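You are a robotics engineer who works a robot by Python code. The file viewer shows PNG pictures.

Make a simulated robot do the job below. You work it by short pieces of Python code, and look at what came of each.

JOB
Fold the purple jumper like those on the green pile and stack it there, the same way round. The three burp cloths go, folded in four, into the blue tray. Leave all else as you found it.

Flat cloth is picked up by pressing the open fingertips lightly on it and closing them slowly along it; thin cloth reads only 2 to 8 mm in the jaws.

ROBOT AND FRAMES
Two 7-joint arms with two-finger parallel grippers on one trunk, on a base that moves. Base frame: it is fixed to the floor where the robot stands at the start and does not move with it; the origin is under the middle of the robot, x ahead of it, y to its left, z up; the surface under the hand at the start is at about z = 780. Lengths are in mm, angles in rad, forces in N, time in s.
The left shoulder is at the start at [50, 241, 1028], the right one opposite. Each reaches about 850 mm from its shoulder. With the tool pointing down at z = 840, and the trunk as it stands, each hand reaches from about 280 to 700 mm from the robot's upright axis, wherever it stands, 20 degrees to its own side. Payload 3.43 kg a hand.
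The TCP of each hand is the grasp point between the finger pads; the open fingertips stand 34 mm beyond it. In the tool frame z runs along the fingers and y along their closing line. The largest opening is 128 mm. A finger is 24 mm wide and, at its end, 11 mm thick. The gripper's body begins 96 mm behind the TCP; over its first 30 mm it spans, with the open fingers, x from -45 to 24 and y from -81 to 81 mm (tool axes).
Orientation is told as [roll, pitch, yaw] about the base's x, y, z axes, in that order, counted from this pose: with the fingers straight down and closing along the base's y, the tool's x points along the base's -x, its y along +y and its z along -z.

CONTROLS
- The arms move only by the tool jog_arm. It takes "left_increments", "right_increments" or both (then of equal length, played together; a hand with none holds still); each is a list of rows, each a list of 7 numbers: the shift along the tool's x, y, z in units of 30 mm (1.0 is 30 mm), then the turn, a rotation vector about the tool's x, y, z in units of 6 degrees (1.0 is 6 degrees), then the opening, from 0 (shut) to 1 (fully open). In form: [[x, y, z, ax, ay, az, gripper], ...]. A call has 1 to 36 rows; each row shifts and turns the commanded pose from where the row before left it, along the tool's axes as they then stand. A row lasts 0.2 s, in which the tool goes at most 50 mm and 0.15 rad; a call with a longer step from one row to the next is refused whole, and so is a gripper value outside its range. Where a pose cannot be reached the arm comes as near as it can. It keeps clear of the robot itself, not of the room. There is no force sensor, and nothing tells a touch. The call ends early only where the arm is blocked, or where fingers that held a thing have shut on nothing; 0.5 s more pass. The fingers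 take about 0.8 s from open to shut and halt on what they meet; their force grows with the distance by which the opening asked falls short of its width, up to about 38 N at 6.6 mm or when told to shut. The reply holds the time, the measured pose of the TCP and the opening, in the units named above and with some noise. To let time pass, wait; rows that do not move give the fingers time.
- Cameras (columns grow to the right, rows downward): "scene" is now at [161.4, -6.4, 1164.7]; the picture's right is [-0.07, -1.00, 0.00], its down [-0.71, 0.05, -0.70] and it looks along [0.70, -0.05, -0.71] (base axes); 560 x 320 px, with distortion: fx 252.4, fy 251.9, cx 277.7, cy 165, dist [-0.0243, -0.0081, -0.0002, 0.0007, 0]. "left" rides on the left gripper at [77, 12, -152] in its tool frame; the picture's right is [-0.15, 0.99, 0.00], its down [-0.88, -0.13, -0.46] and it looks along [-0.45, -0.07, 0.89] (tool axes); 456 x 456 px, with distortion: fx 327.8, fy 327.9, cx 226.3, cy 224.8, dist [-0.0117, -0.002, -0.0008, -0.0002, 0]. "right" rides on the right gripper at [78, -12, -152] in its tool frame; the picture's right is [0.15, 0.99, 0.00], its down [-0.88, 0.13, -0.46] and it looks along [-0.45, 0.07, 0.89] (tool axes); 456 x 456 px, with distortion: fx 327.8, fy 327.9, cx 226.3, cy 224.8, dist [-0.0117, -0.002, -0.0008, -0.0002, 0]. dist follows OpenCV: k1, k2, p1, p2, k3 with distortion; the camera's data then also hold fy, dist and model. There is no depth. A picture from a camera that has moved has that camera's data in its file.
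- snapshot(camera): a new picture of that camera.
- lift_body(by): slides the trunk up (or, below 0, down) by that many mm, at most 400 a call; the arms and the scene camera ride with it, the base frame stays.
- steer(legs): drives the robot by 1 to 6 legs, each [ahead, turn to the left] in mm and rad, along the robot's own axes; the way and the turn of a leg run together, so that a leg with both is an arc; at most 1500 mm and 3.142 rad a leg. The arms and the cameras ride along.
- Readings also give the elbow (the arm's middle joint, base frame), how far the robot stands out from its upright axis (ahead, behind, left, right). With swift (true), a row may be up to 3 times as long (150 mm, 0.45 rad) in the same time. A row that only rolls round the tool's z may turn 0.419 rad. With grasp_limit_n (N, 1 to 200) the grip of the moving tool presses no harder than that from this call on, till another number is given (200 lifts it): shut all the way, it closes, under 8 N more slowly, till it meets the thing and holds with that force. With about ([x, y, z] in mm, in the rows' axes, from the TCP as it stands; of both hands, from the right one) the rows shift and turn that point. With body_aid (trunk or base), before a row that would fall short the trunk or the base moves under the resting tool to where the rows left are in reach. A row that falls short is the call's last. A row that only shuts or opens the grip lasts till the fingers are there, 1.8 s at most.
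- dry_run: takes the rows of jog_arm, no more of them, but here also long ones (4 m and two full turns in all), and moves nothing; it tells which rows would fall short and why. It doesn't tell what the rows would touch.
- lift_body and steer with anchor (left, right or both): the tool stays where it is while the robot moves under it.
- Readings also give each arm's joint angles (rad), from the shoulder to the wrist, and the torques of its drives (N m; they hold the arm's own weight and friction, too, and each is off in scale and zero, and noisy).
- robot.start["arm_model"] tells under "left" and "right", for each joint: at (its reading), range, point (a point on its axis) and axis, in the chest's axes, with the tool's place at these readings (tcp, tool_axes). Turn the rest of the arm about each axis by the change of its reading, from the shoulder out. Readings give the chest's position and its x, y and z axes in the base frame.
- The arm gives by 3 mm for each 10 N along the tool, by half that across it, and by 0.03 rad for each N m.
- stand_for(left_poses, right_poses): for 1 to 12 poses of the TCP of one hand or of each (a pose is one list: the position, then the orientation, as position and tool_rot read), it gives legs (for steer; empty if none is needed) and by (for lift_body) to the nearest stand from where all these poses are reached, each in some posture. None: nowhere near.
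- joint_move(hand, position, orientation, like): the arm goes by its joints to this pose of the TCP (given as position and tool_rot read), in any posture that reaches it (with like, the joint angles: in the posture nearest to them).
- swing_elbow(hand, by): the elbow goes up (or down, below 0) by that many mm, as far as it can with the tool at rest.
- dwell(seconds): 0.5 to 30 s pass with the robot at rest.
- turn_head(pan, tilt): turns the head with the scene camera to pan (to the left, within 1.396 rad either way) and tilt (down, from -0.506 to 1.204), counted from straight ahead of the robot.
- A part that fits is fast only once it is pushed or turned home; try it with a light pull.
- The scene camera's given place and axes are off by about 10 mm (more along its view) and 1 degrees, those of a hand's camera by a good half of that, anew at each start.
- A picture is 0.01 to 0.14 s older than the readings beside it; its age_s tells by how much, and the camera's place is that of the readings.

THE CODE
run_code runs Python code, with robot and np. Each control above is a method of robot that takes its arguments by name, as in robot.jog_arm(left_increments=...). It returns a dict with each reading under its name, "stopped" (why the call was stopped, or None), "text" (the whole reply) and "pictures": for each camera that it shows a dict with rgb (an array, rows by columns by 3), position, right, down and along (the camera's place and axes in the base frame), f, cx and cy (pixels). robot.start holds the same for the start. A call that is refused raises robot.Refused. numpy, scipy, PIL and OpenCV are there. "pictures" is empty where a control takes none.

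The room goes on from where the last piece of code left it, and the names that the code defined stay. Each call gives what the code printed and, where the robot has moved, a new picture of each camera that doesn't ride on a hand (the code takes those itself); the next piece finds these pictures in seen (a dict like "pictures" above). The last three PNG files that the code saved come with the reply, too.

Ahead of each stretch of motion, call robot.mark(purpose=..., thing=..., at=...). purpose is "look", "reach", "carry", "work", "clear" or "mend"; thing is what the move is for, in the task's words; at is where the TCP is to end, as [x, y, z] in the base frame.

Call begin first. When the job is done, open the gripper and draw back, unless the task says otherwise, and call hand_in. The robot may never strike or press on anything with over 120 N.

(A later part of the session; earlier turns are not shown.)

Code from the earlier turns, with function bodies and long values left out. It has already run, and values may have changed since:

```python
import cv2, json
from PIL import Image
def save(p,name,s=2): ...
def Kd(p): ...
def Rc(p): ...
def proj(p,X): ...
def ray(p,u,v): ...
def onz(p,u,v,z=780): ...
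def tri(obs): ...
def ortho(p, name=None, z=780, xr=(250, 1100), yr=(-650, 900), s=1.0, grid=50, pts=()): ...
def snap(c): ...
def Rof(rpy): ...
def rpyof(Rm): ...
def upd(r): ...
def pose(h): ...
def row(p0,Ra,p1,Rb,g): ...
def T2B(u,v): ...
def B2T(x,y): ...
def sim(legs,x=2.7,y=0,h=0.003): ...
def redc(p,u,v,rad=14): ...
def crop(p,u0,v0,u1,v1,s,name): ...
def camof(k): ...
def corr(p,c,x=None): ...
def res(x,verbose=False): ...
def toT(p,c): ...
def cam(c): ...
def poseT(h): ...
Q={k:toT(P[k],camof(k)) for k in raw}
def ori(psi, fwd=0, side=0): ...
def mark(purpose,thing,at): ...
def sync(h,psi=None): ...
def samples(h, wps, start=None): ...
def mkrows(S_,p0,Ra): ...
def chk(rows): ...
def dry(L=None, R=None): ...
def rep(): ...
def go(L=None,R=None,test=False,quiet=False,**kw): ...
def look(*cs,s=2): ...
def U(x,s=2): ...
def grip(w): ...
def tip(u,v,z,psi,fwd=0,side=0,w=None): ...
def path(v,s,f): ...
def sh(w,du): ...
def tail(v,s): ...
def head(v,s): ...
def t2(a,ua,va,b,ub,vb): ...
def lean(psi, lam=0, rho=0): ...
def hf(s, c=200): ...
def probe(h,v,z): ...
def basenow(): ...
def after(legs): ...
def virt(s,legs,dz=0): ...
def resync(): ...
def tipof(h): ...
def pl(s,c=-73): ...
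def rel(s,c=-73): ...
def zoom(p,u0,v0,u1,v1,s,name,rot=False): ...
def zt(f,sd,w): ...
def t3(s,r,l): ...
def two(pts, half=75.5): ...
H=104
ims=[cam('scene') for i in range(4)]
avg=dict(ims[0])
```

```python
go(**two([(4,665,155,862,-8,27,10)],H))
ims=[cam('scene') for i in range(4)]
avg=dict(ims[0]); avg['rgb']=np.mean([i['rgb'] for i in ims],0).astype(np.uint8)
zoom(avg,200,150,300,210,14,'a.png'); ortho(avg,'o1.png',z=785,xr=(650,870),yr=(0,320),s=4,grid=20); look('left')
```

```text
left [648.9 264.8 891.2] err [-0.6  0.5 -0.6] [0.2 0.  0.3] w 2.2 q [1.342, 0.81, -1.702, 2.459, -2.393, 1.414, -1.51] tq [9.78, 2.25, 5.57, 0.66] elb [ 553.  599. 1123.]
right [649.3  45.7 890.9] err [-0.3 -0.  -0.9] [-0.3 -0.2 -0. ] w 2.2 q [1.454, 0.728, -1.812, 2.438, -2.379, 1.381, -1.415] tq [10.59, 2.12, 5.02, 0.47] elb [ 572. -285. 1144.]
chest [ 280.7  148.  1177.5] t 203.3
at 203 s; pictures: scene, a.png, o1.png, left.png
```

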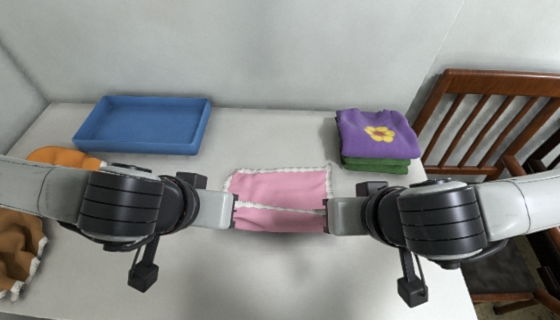

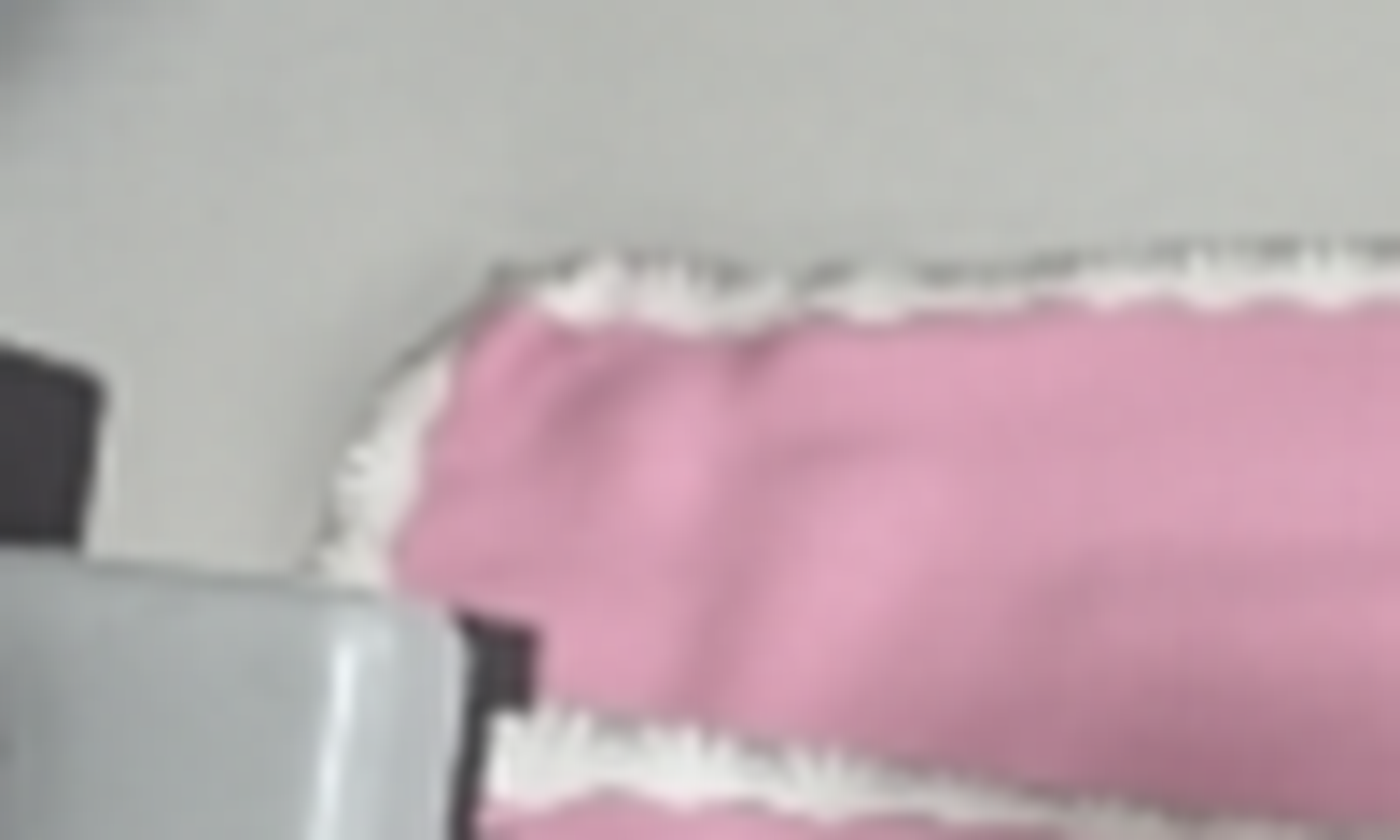

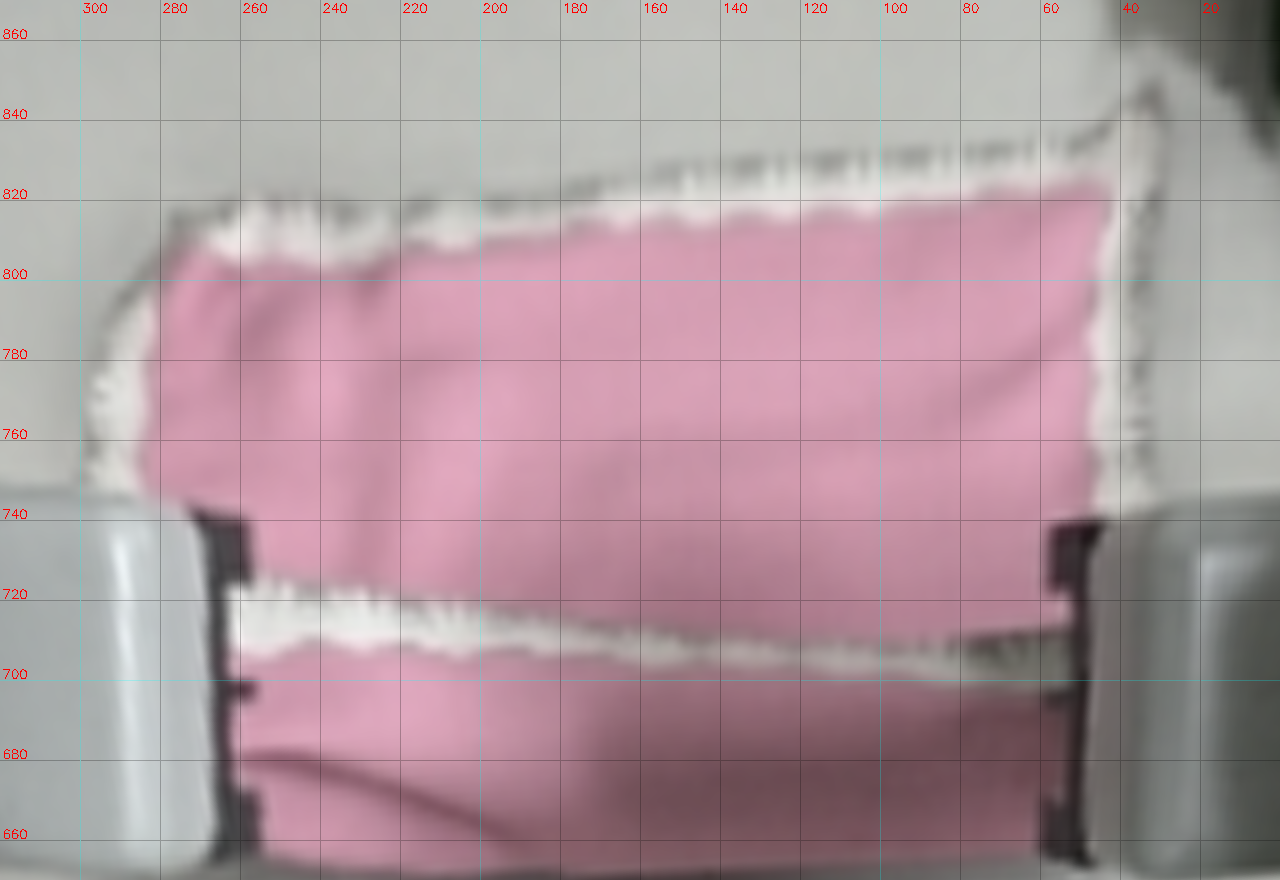

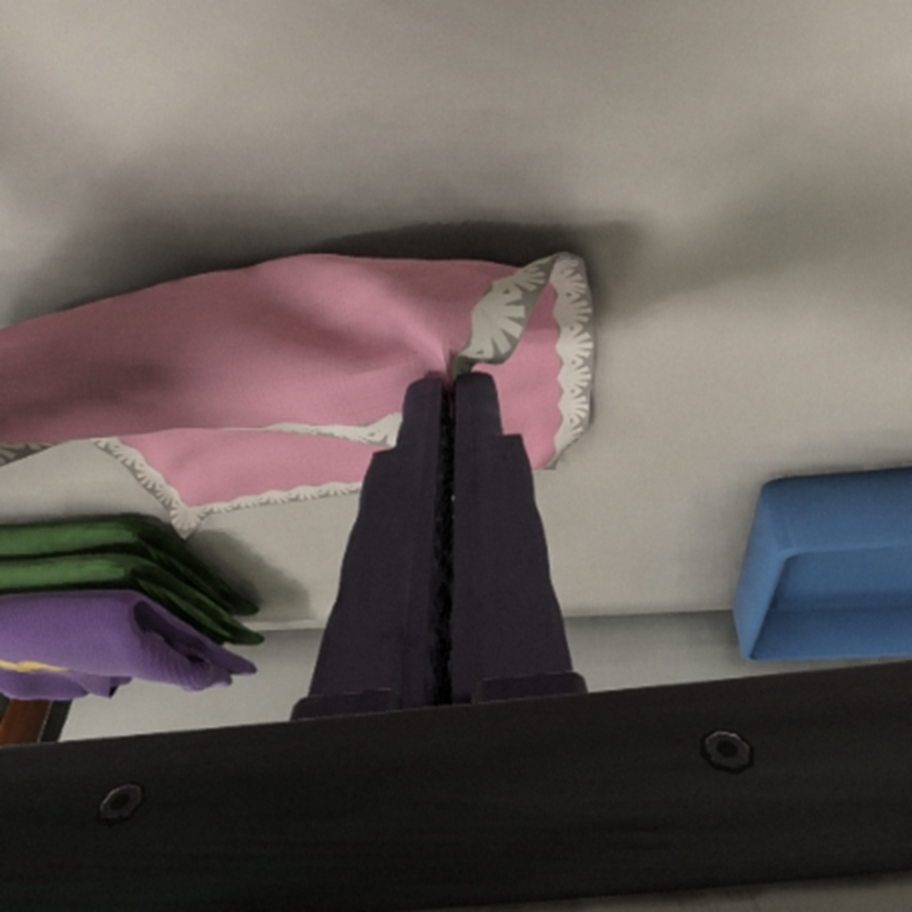

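```python
def twoLR(pts):
    # (n, (uL,vL),(uR,vR), z, psiL, psiR, fwd, side)
    return dict(L=[(n,tip(*a,z,pl_,f,-sd)) for n,a,b,z,pl_,pr,f,sd in pts],R=[(n,tip(*b,z,pr,f,sd)) for n,a,b,z,pl_,pr,f,sd in pts])
mark('work','fold the pink burp cloth in half',tip(803,269,796,4,5,-10)[:3])
go(**twoLR([(3,(688,261),(692,53),890,-6,8,25,10),(4,(740,265),(750,57),872,-2,7,18,10),(4,(782,268),(797,61),828,2,5,10,10),(3,(800,270),(818,63),798,4,4,5,10)]))
look('scene','right','left'); ortho(Q['s'],'o1.png',z=790,xr=(650,870),yr=(0,320),s=4,grid=20);
```

```text
left [796.5 276.  831. ] err [-0.5  0.1 -0.4] [-0.1 -0.2 -0. ] w 2.2 q [1.318, 0.604, -1.573, 1.546, -1.751, 1.225, -2.112] tq [13.71, 2.46, 7.0, 0.45] elb [ 589.  549. 1111.]
right [814.8  56.8 830.8] err [-0.2 -0.3 -0.6] [-0.1 -0.3  0.1] w 2.2 q [1.396, 0.464, -1.676, 1.417, -1.677, 1.173, -2.239] tq [16.45, 2.79, 6.01, -0.01] elb [ 612. -215. 1126.]
chest [ 280.6  148.  1177.5] t 206.6
at 207 s; pictures: scene, right.png, left.png, o1.png
```

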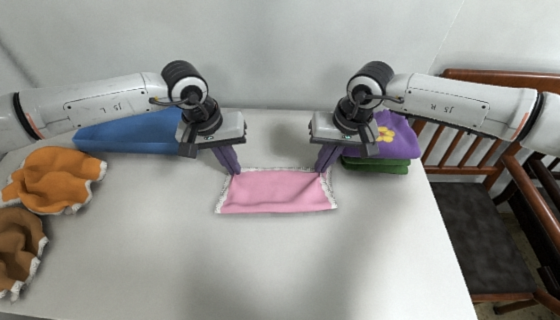

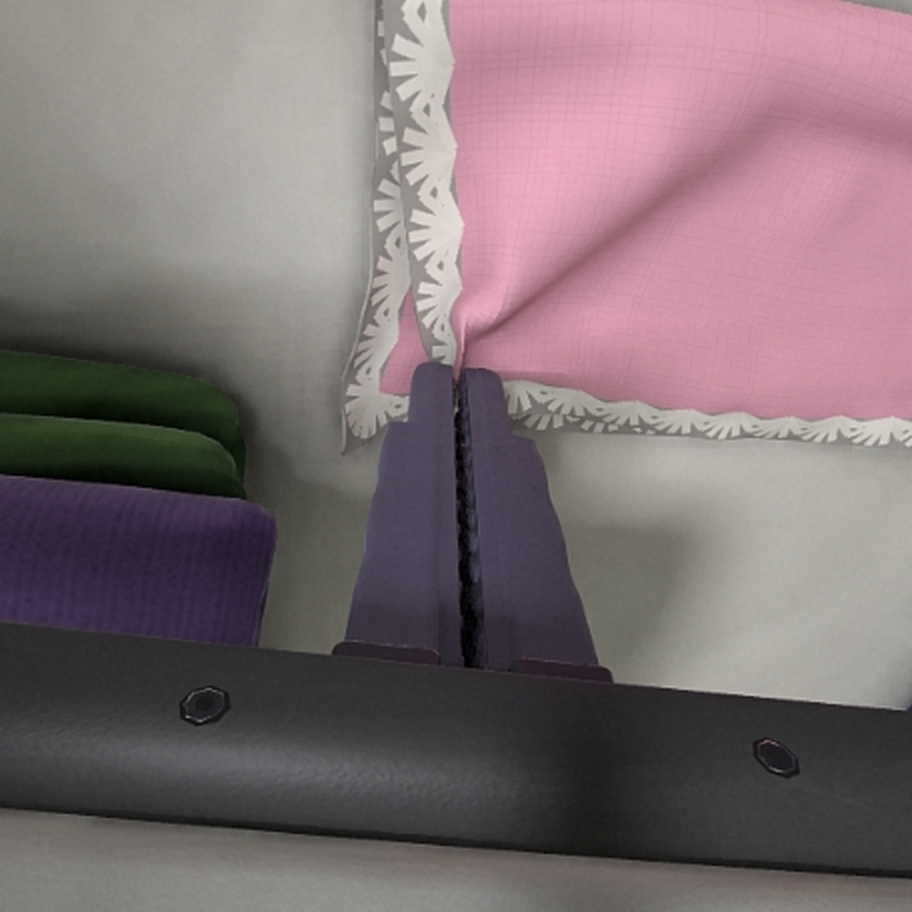

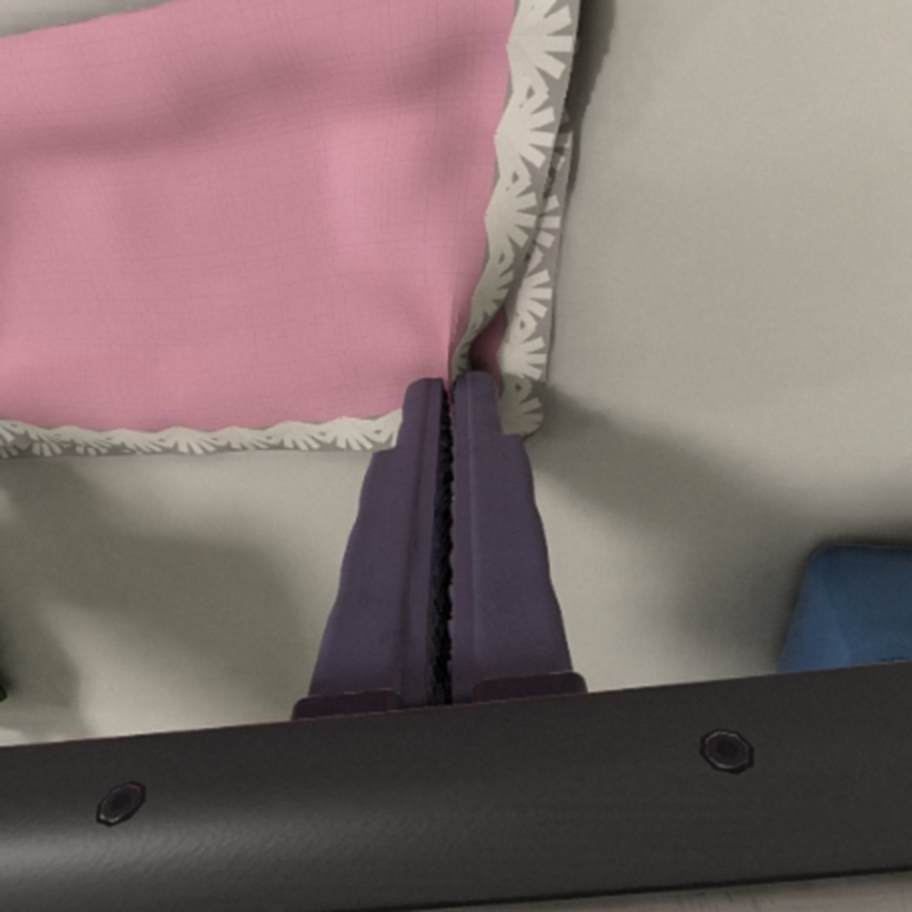

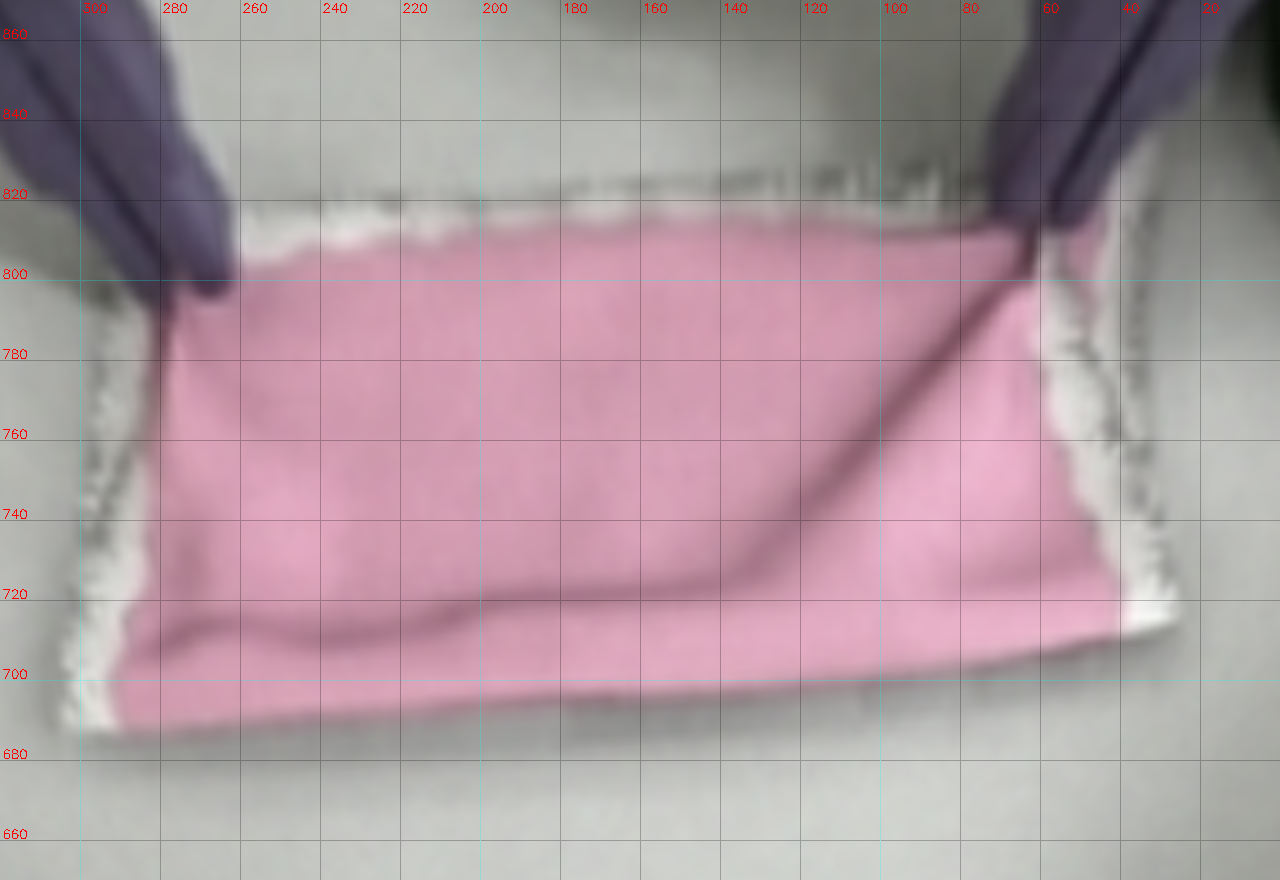

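```python
rep()
look('scene','right','left')
```

```text
left [796.5 276.  831. ] err [-0.5  0.1 -0.4] [-0.1 -0.2 -0. ] w 2.2 q [1.318, 0.604, -1.573, 1.546, -1.751, 1.225, -2.112] tq [13.71, 2.46, 7.0, 0.45] elb [ 589.  549. 1111.]
right [814.8  56.8 830.8] err [-0.2 -0.3 -0.6] [-0.1 -0.3  0.1] w 2.2 q [1.396, 0.464, -1.676, 1.417, -1.677, 1.173, -2.239] tq [16.45, 2.79, 6.01, -0.01] elb [ 612. -215. 1126.]
chest [ 280.6  148.  1177.5] t 206.6
at 207 s; pictures: scene.png, right.png, left.png
```

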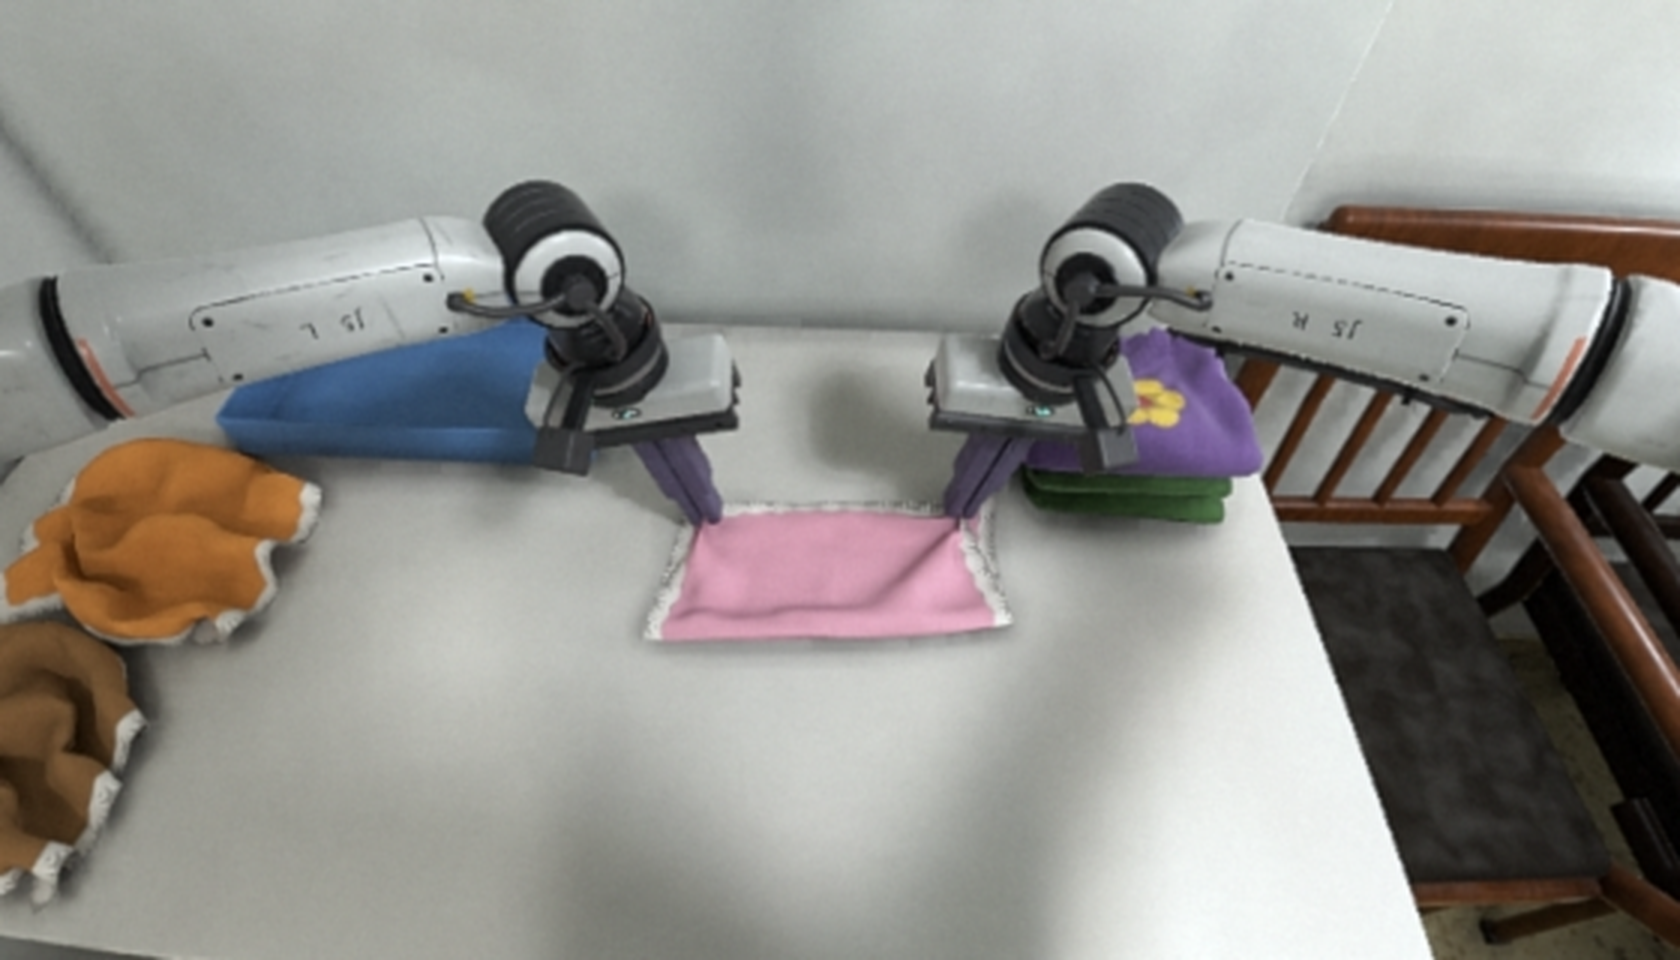

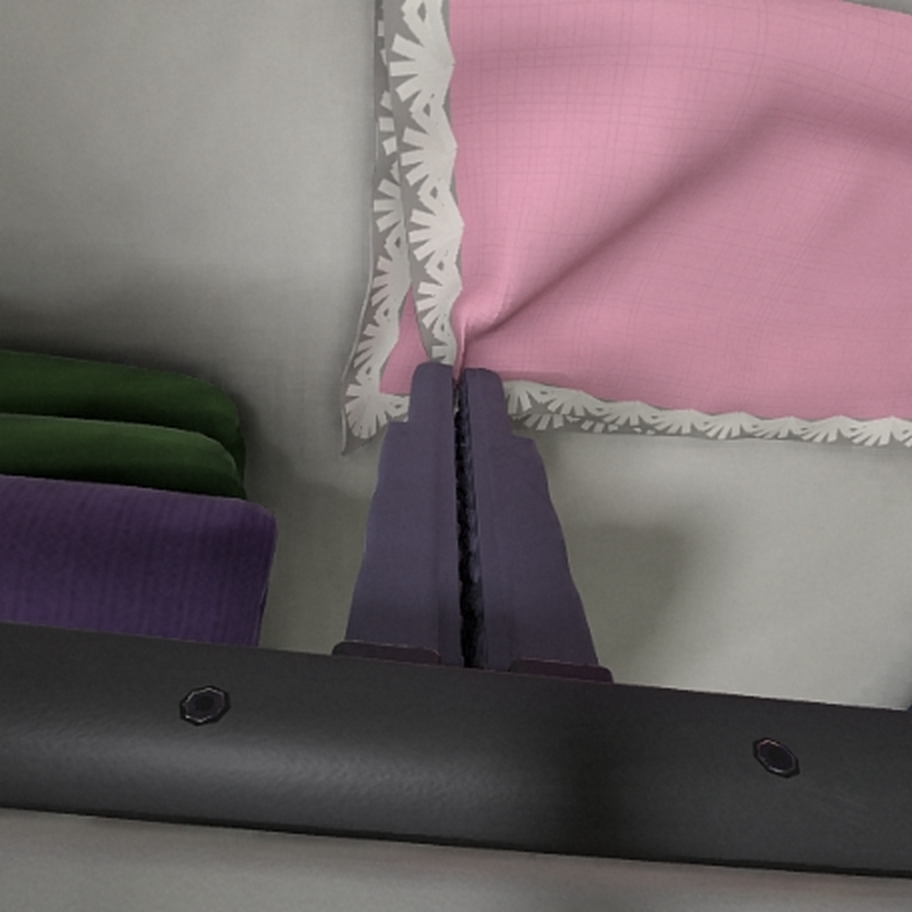

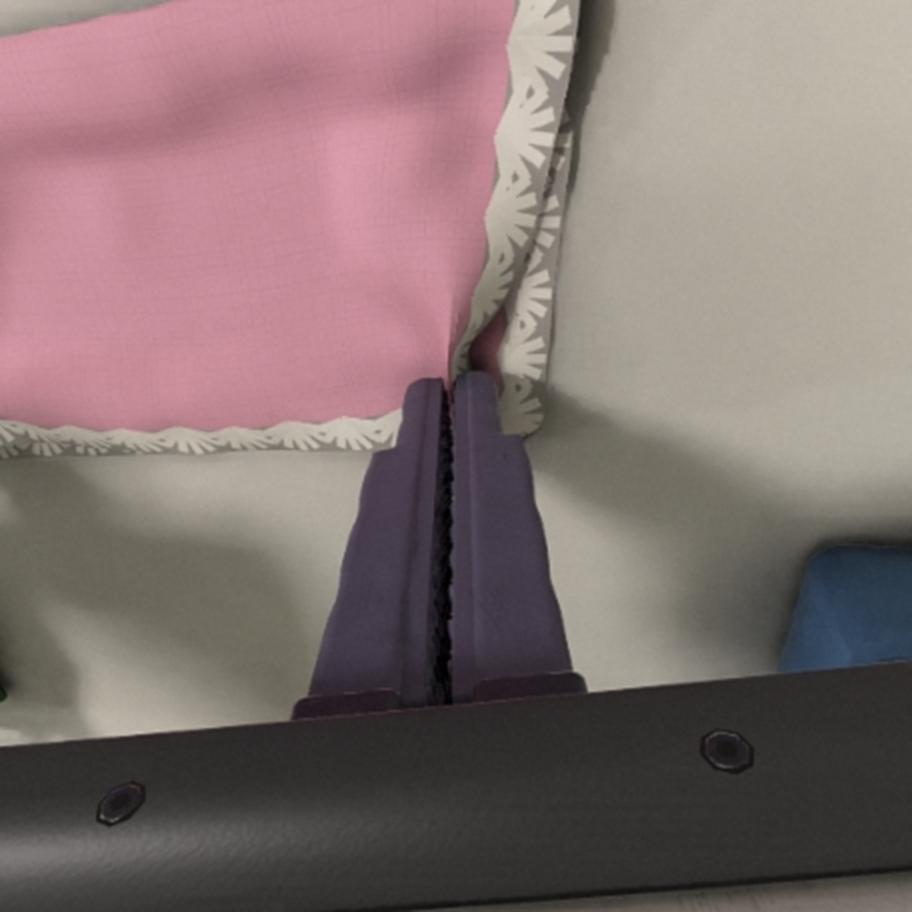

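```python
L=[tip(802,285,815,4,5,-10,26),tip(750,300,870,4,25,-5,36),tip(690,292,840,4,38,0,38),tip(700,285,790,4,38,0,38),tip(700,250,880,4,38,0,38),tip(710,165,915,4,36,0,38),tip(717,90,870,4,33,8,38),tip(722,55,805,4,30,15,38)]
R=[tip(820,50,815,4,5,10,26),tip(818,100,870,4,5,5,36),tip(805,285,840,4,8,0,38),tip(800,280,784,4,8,0,38),tip(800,250,880,4,8,0,38),tip(808,165,915,4,5,0,38),tip(812,90,870,4,2,3,38),tip(815,55,800,4,0,5,38)]
dry(L=L,R=R)
```

```text
right hand would fall short: row 3, 4 (row 3: the arm would meet the robot's body; short by 7.0 mm and 0.0 rad; another posture of the arm reaches the last pose; with body_aid the robot looks for a place from which the rows are in reach)
at 207 s; pictures: scene
```

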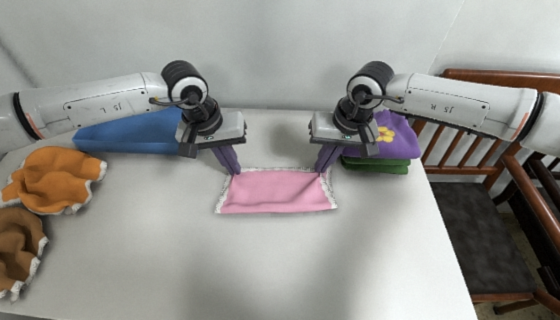

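```python
for f,sd in((0,0),(3,0),(0,2),(4,2),(-4,0)):
    R=[tip(820,50,815,4,5,10,26),tip(818,100,870,4,5,5,36),tip(800,275,840,4,f,sd,38),tip(798,280,783,4,f,sd,38),tip(800,250,880,4,f,3,38),tip(808,165,915,4,0,4,38),tip(812,90,870,4,0,4,38),tip(815,55,800,4,0,5,38)]
    print(f,sd); dry(L=L,R=R)
# does dry_run see the two hands against each other?
dry(L=[tip(800,160,850,0,0,0,30)],R=[tip(800,150,850,0,0,0,30)])
```

```text
0 0
right hand would fall short: row 3, 4, 5 (row 3: the arm would meet the robot's body; short by 17.0 mm and 0.017 rad; another posture of the arm reaches the last pose; with body_aid the robot looks for a place from which the rows are in reach)
3 0
right hand would fall short: row 3, 4, 5 (row 3: the arm would meet the robot's body; short by 9.0 mm and 0.0 rad; another posture of the arm reaches the last pose; with body_aid the robot looks for a place from which the rows are in reach)
0 2
right hand would fall short: row 3, 4, 5 (row 3: the arm would meet the robot's body; short by 8.0 mm and 0.0 rad; another posture of the arm reaches the last pose; with body_aid the robot looks for a place from which the rows are in reach)
4 2
right hand would fall short: row 4 (row 4: the arm would meet the robot's body; short by 37.0 mm and 0.0 rad; another posture of the arm reaches the last pose; with body_aid the robot looks for a place from which the rows are in reach)
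-4 0
right hand would fall short: row 3, 4, 5 (row 3: the arm would meet the robot's body; short by 28.0 mm and 0.035 rad; another posture of the arm reaches the last pose; with body_aid the robot looks for a place from which the rows are in reach)
left hand would fall short: row 1 (row 1: the arm would meet the other arm; short by 23.0 mm and 0.035 rad; another posture of the arm reaches the last pose; with body_aid the robot looks for a place from which the rows are in reach)
right hand would fall short: row 1 (row 1: the arm would meet the other arm; short by 13.0 mm and 0.017 rad; another posture of the arm reaches the last pose; with body_aid the robot looks for a place from which the rows are in reach)
at 207 s; pictures: scene
```

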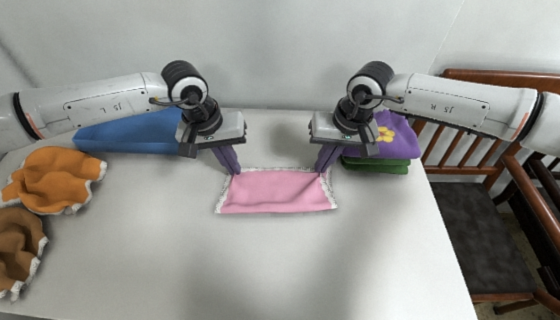

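```python
for f,sd in((10,0),(12,0),(15,0),(10,2),(12,2)):
    R=[tip(820,50,815,4,5,10,26),tip(818,100,870,4,5,5,36),tip(800,272,840,4,f,sd+2,38),tip(798,278,784,4,f,sd,38),tip(800,250,880,4,f,3,38),tip(808,165,915,4,5,4,38),tip(812,90,870,4,3,4,38),tip(815,55,800,4,0,5,38)]
    print(f,sd); dry(L=L,R=R)
```

```text
10 0
every row is in reach
12 0
every row is in reach
15 0
every row is in reach
10 2
every row is in reach
12 2
every row is in reach
at 207 s; pictures: scene
```

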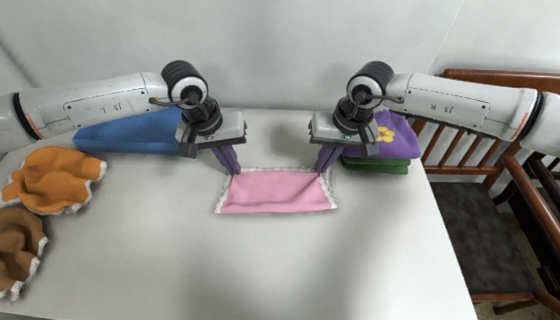

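```python
mark('clear','pink burp cloth',[803,285,850])
go(L=[(3,tip(801,276,799,4,5,-10,20)),(3,tip(802,288,822,4,6,-10,30))],R=[(3,tip(819,57,799,4,5,10,20)),(3,tip(818,48,822,4,6,10,28))],quiet=True)
mark('reach','pink burp cloth',[790,270,865])
go(L=[(3,tip(765,305,862,4,20,-6,34)),(4,tip(705,298,850,4,36,0,38)),(2,tip(692,290,828,4,39,0,38))],
   R=[(2,tip(816,62,855,4,7,9,32)),(4,tip(806,200,862,4,10,4,38)),(3,tip(797,272,830,4,11,1,38))])
look('scene','right','left')
```

```text
left [670.3 290.5 853.7] err [-0.3  0.5 -0.7] [ 0.1  0.1 -0. ] w 38.0 q [1.222, 0.745, -1.85, 2.409, -2.798, 1.569, -1.285] tq [9.94, 1.82, 5.44, 1.46] elb [ 555.  585. 1089.]
right [790.  271.3 862.9] err [-0.6 -0.2 -0.5] [ 0.2 -0.1 -0.1] w 37.2 q [1.478, -0.225, -1.738, 0.997, -1.749, 1.319, -1.941] tq [15.34, 1.78, 4.87, -0.92] elb [ 626.   -5. 1146.]
chest [ 280.6  147.9 1176.5] t 210.8
at 211 s; pictures: scene, scene.png, right.png, left.png
```

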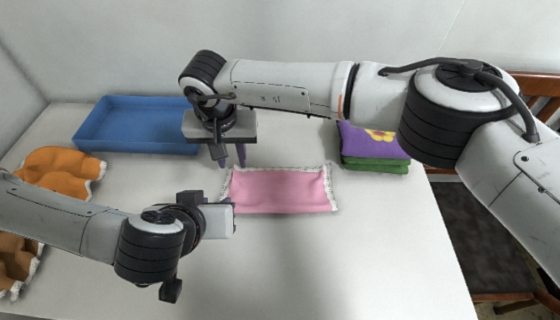

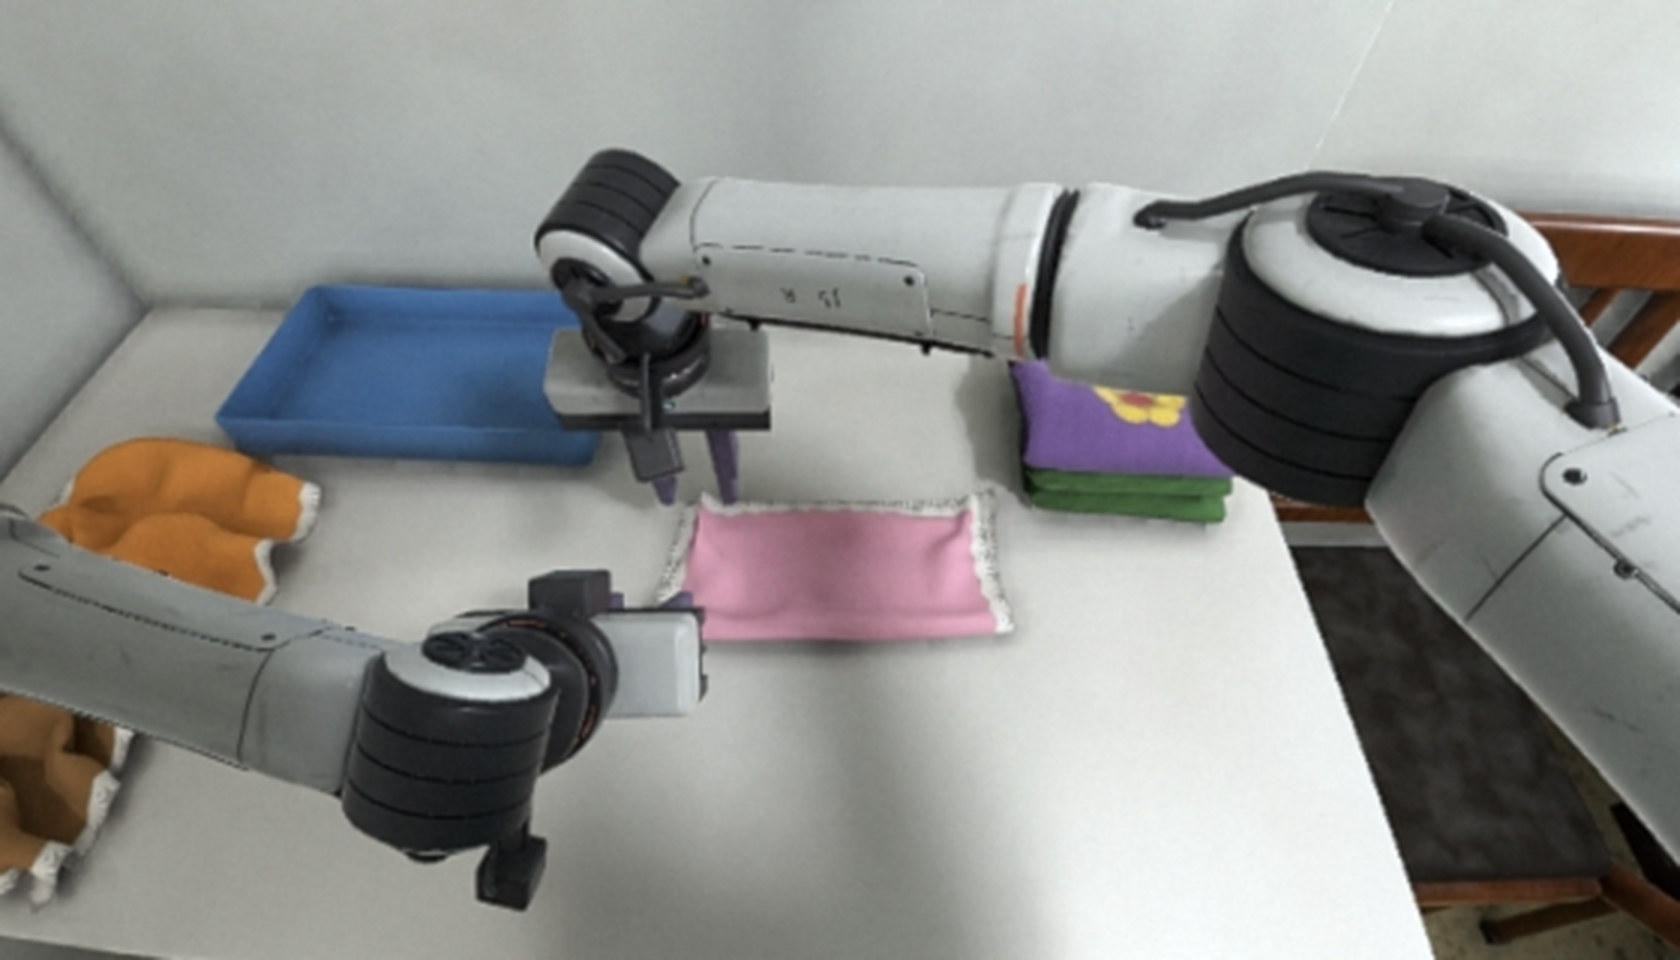

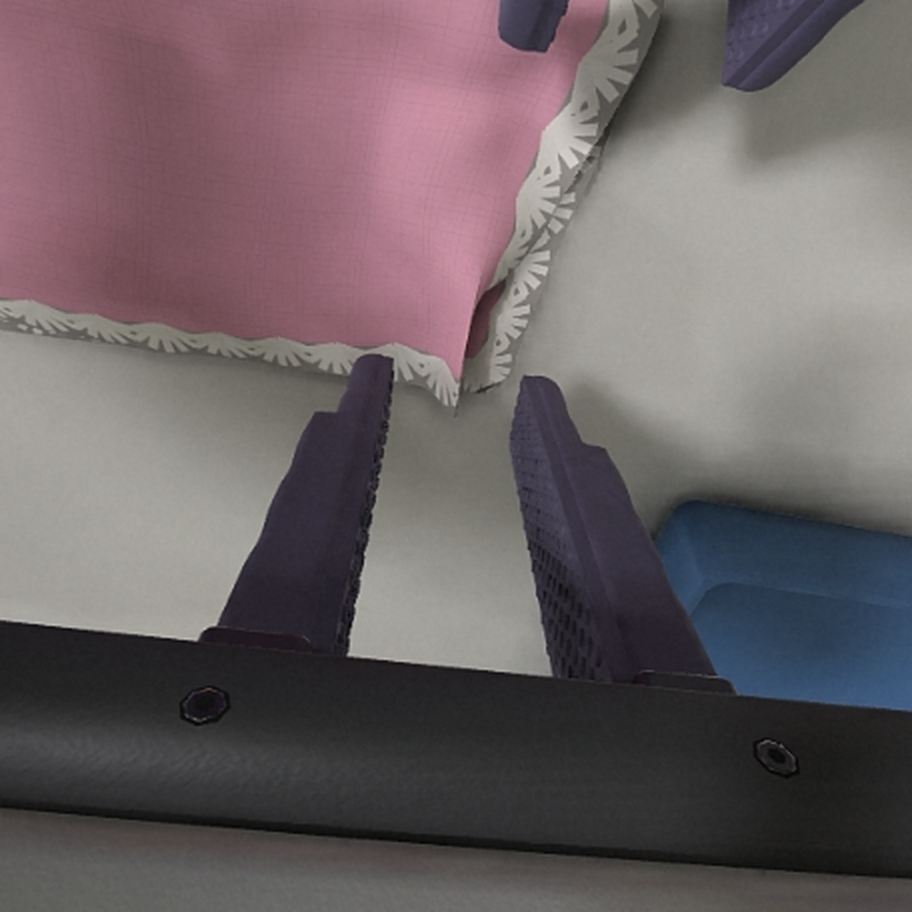

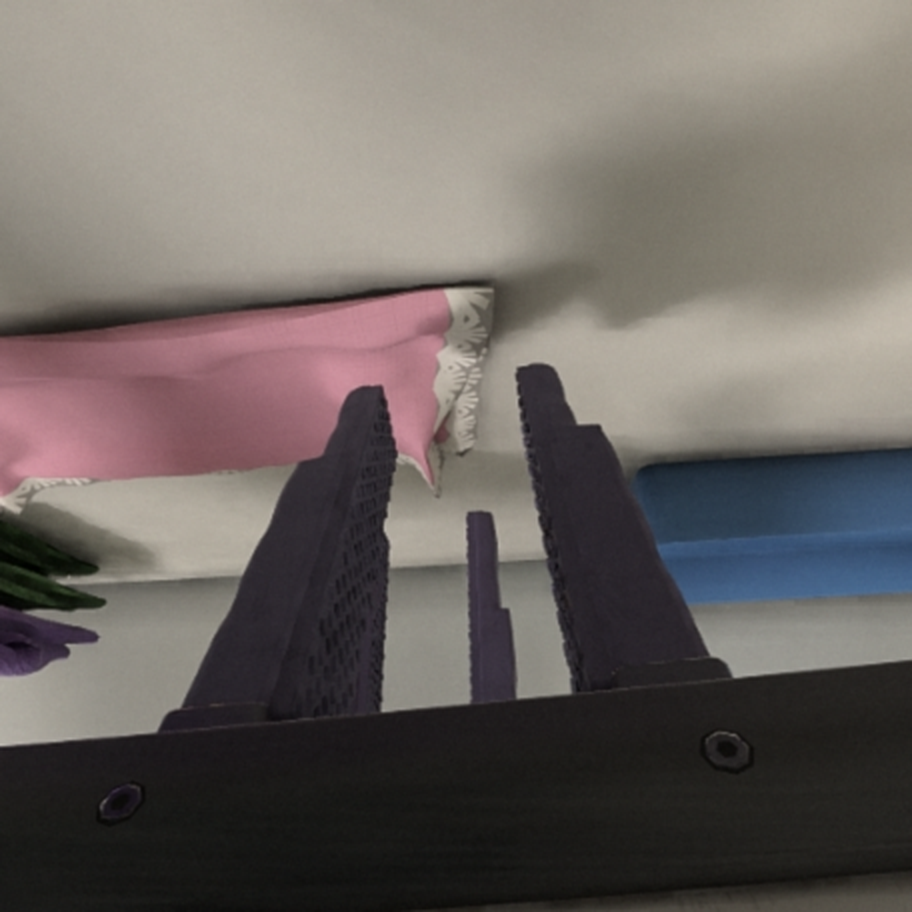

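```python
a=ortho(Q['r'],None,z=786,xr=(660,860),yr=(200,340),s=4,grid=20)
b=ortho(Q['l'],None,z=786,xr=(660,860),yr=(200,340),s=4,grid=20)
c=ortho(Q['s'],None,z=786,xr=(660,860),yr=(200,340),s=4,grid=20)
Image.fromarray(np.hstack([a,b,c])).save('o1.png')
def crop(p,x0,y0,x1,y1,k):
    return cv2.resize(np.ascontiguousarray(p['rgb'][y0:y1,x0:x1]),None,fx=k,fy=k,interpolation=cv2.INTER_CUBIC)
Image.fromarray(np.hstack([crop(Q['r'],190,100,300,220,7),crop(Q['l'],170,135,280,255,7)])).save('z1.png')
```

```text
at 211 s; pictures: o1.png, z1.png
```

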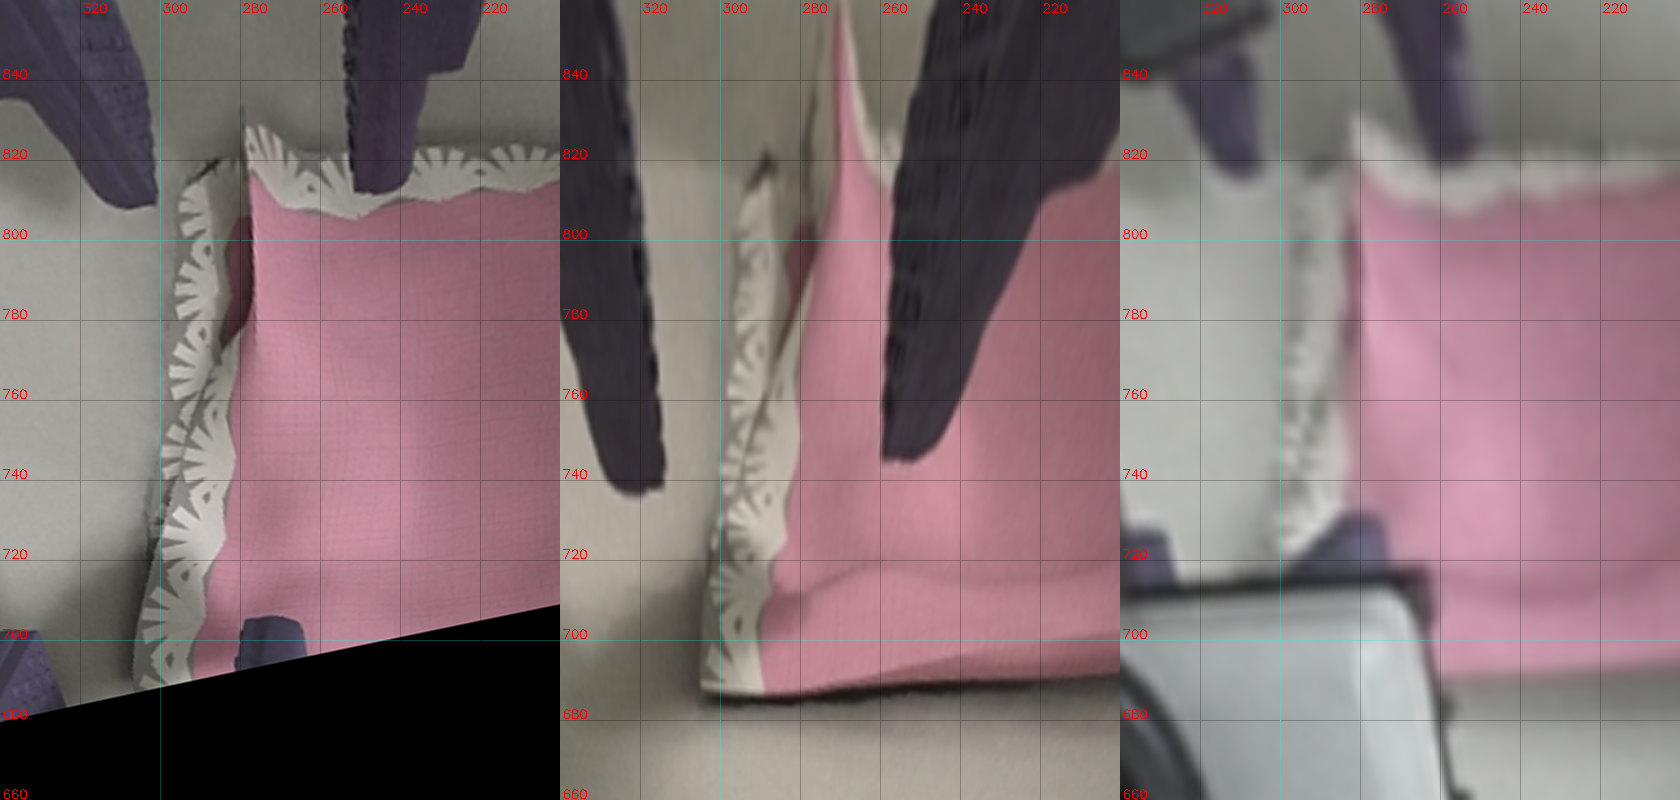

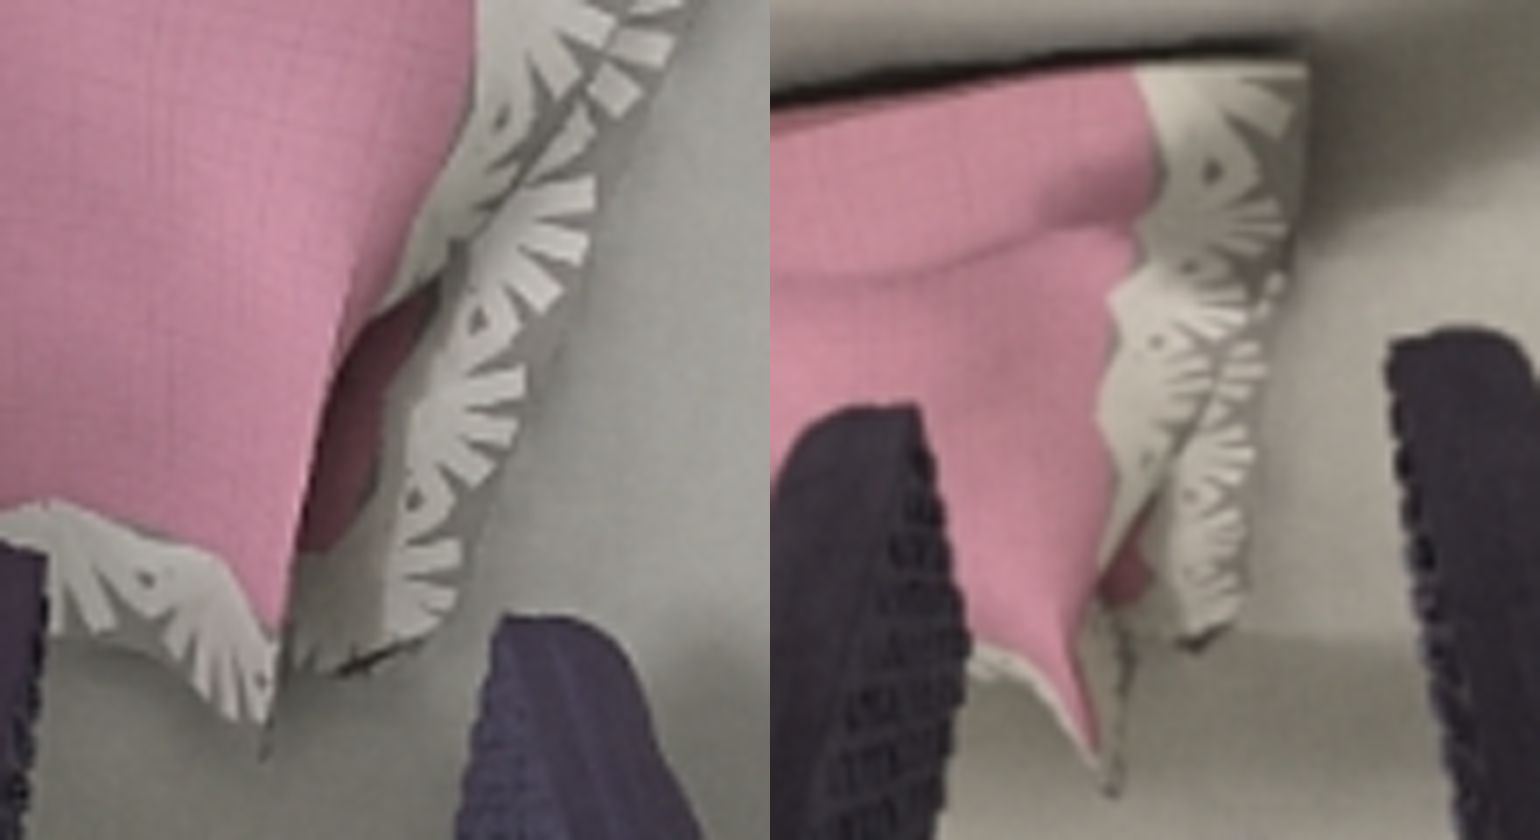

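```python
Ld=[(2,tip(703,294,803,4,39,0,36)),(2,tip(709,295,788.6,4,39,0,35))]
Rd=[(2,tip(801,283,803,4,13,0,37)),(2,tip(803,286,783.6,4,13.5,0,36))]
go(L=Ld,R=Rd,test=True)
```

```text
rows 4 {'left': (np.float64(15.5), np.float64(0.0)), 'right': (np.float64(16.4), np.float64(0.025))}
right hand would fall short: row 3, 4 (row 3: the arm would meet the robot's body; short by 5.0 mm and 0.0 rad; the last pose is in reach with the trunk moved by -50.0 mm; with body_aid the robot looks for a place from which the rows are in reach)
at 211 s; pictures: scene
```

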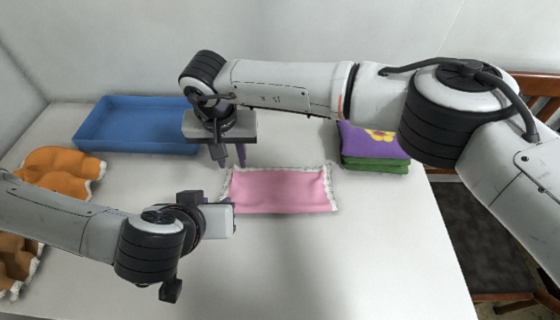

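```python
for f,sd,fl in((16,0,39),(17,0,41),(15,1,39),(18,0,42)):
    Ld=[(2,tip(703,294,803,4,fl,0,36)),(2,tip(709,295,zt(fl,0,0)-1.1,4,fl,0,35))]
    Rd=[(2,tip(801,282,803,4,f-1,sd+.5,37)),(2,tip(803,285,zt(f,0,0)-1.3,4,f,sd,37))]
    print(f,sd,fl); go(L=Ld,R=Rd,test=True)
```

```text
16 0 39
rows 4 {'left': (np.float64(15.5), np.float64(0.0)), 'right': (np.float64(16.2), np.float64(0.044))}
every row is in reach
17 0 41
rows 4 {'left': (np.float64(15.8), np.float64(0.024)), 'right': (np.float64(16.3), np.float64(0.055))}
every row is in reach
15 1 39
rows 4 {'left': (np.float64(15.5), np.float64(0.0)), 'right': (np.float64(16.0), np.float64(0.032))}
every row is in reach
18 0 42
rows 4 {'left': (np.float64(16.0), np.float64(0.036)), 'right': (np.float64(16.4), np.float64(0.067))}
every row is in reach
at 211 s; pictures: scene
```

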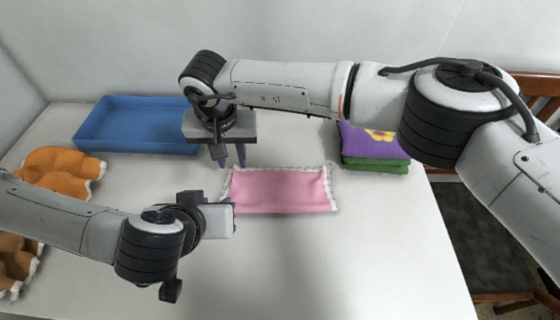

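```python
mark('reach','pink burp cloth',[794,285,817])
Ld=[(2,tip(703,294,803,4,40,0,36)),(2,tip(709,295,zt(40,0,0)-1.3,4,40,0,35))]
Rd=[(2,tip(802,282,803,4,15,.5,37)),(2,tip(805,285,zt(16,0,0)-1.5,4,16,0,37))]
go(L=Ld,R=Rd)
look('right','left')
```

```text
left [686.6 295.1 814.7] err [-0.5  0.1  0. ] [ 0.   0.  -0.1] w 35.0 q [1.393, 0.651, -2.159, 2.285, -2.861, 1.408, -1.072] tq [9.08, 2.23, 5.11, 2.05] elb [ 581.  564. 1122.]
right [795.4 284.8 817.5] err [-0.3 -0.2  0.8] [-0.1  0.1 -0.2] w 37.2 q [1.375, -0.305, -1.798, 0.895, -1.888, 1.243, -1.906] tq [13.53, 0.75, 3.81, -0.34] elb [ 614.   18. 1118.]
chest [ 280.4  148.  1178.7] t 212.1
at 212 s; pictures: scene, right.png, left.png
```

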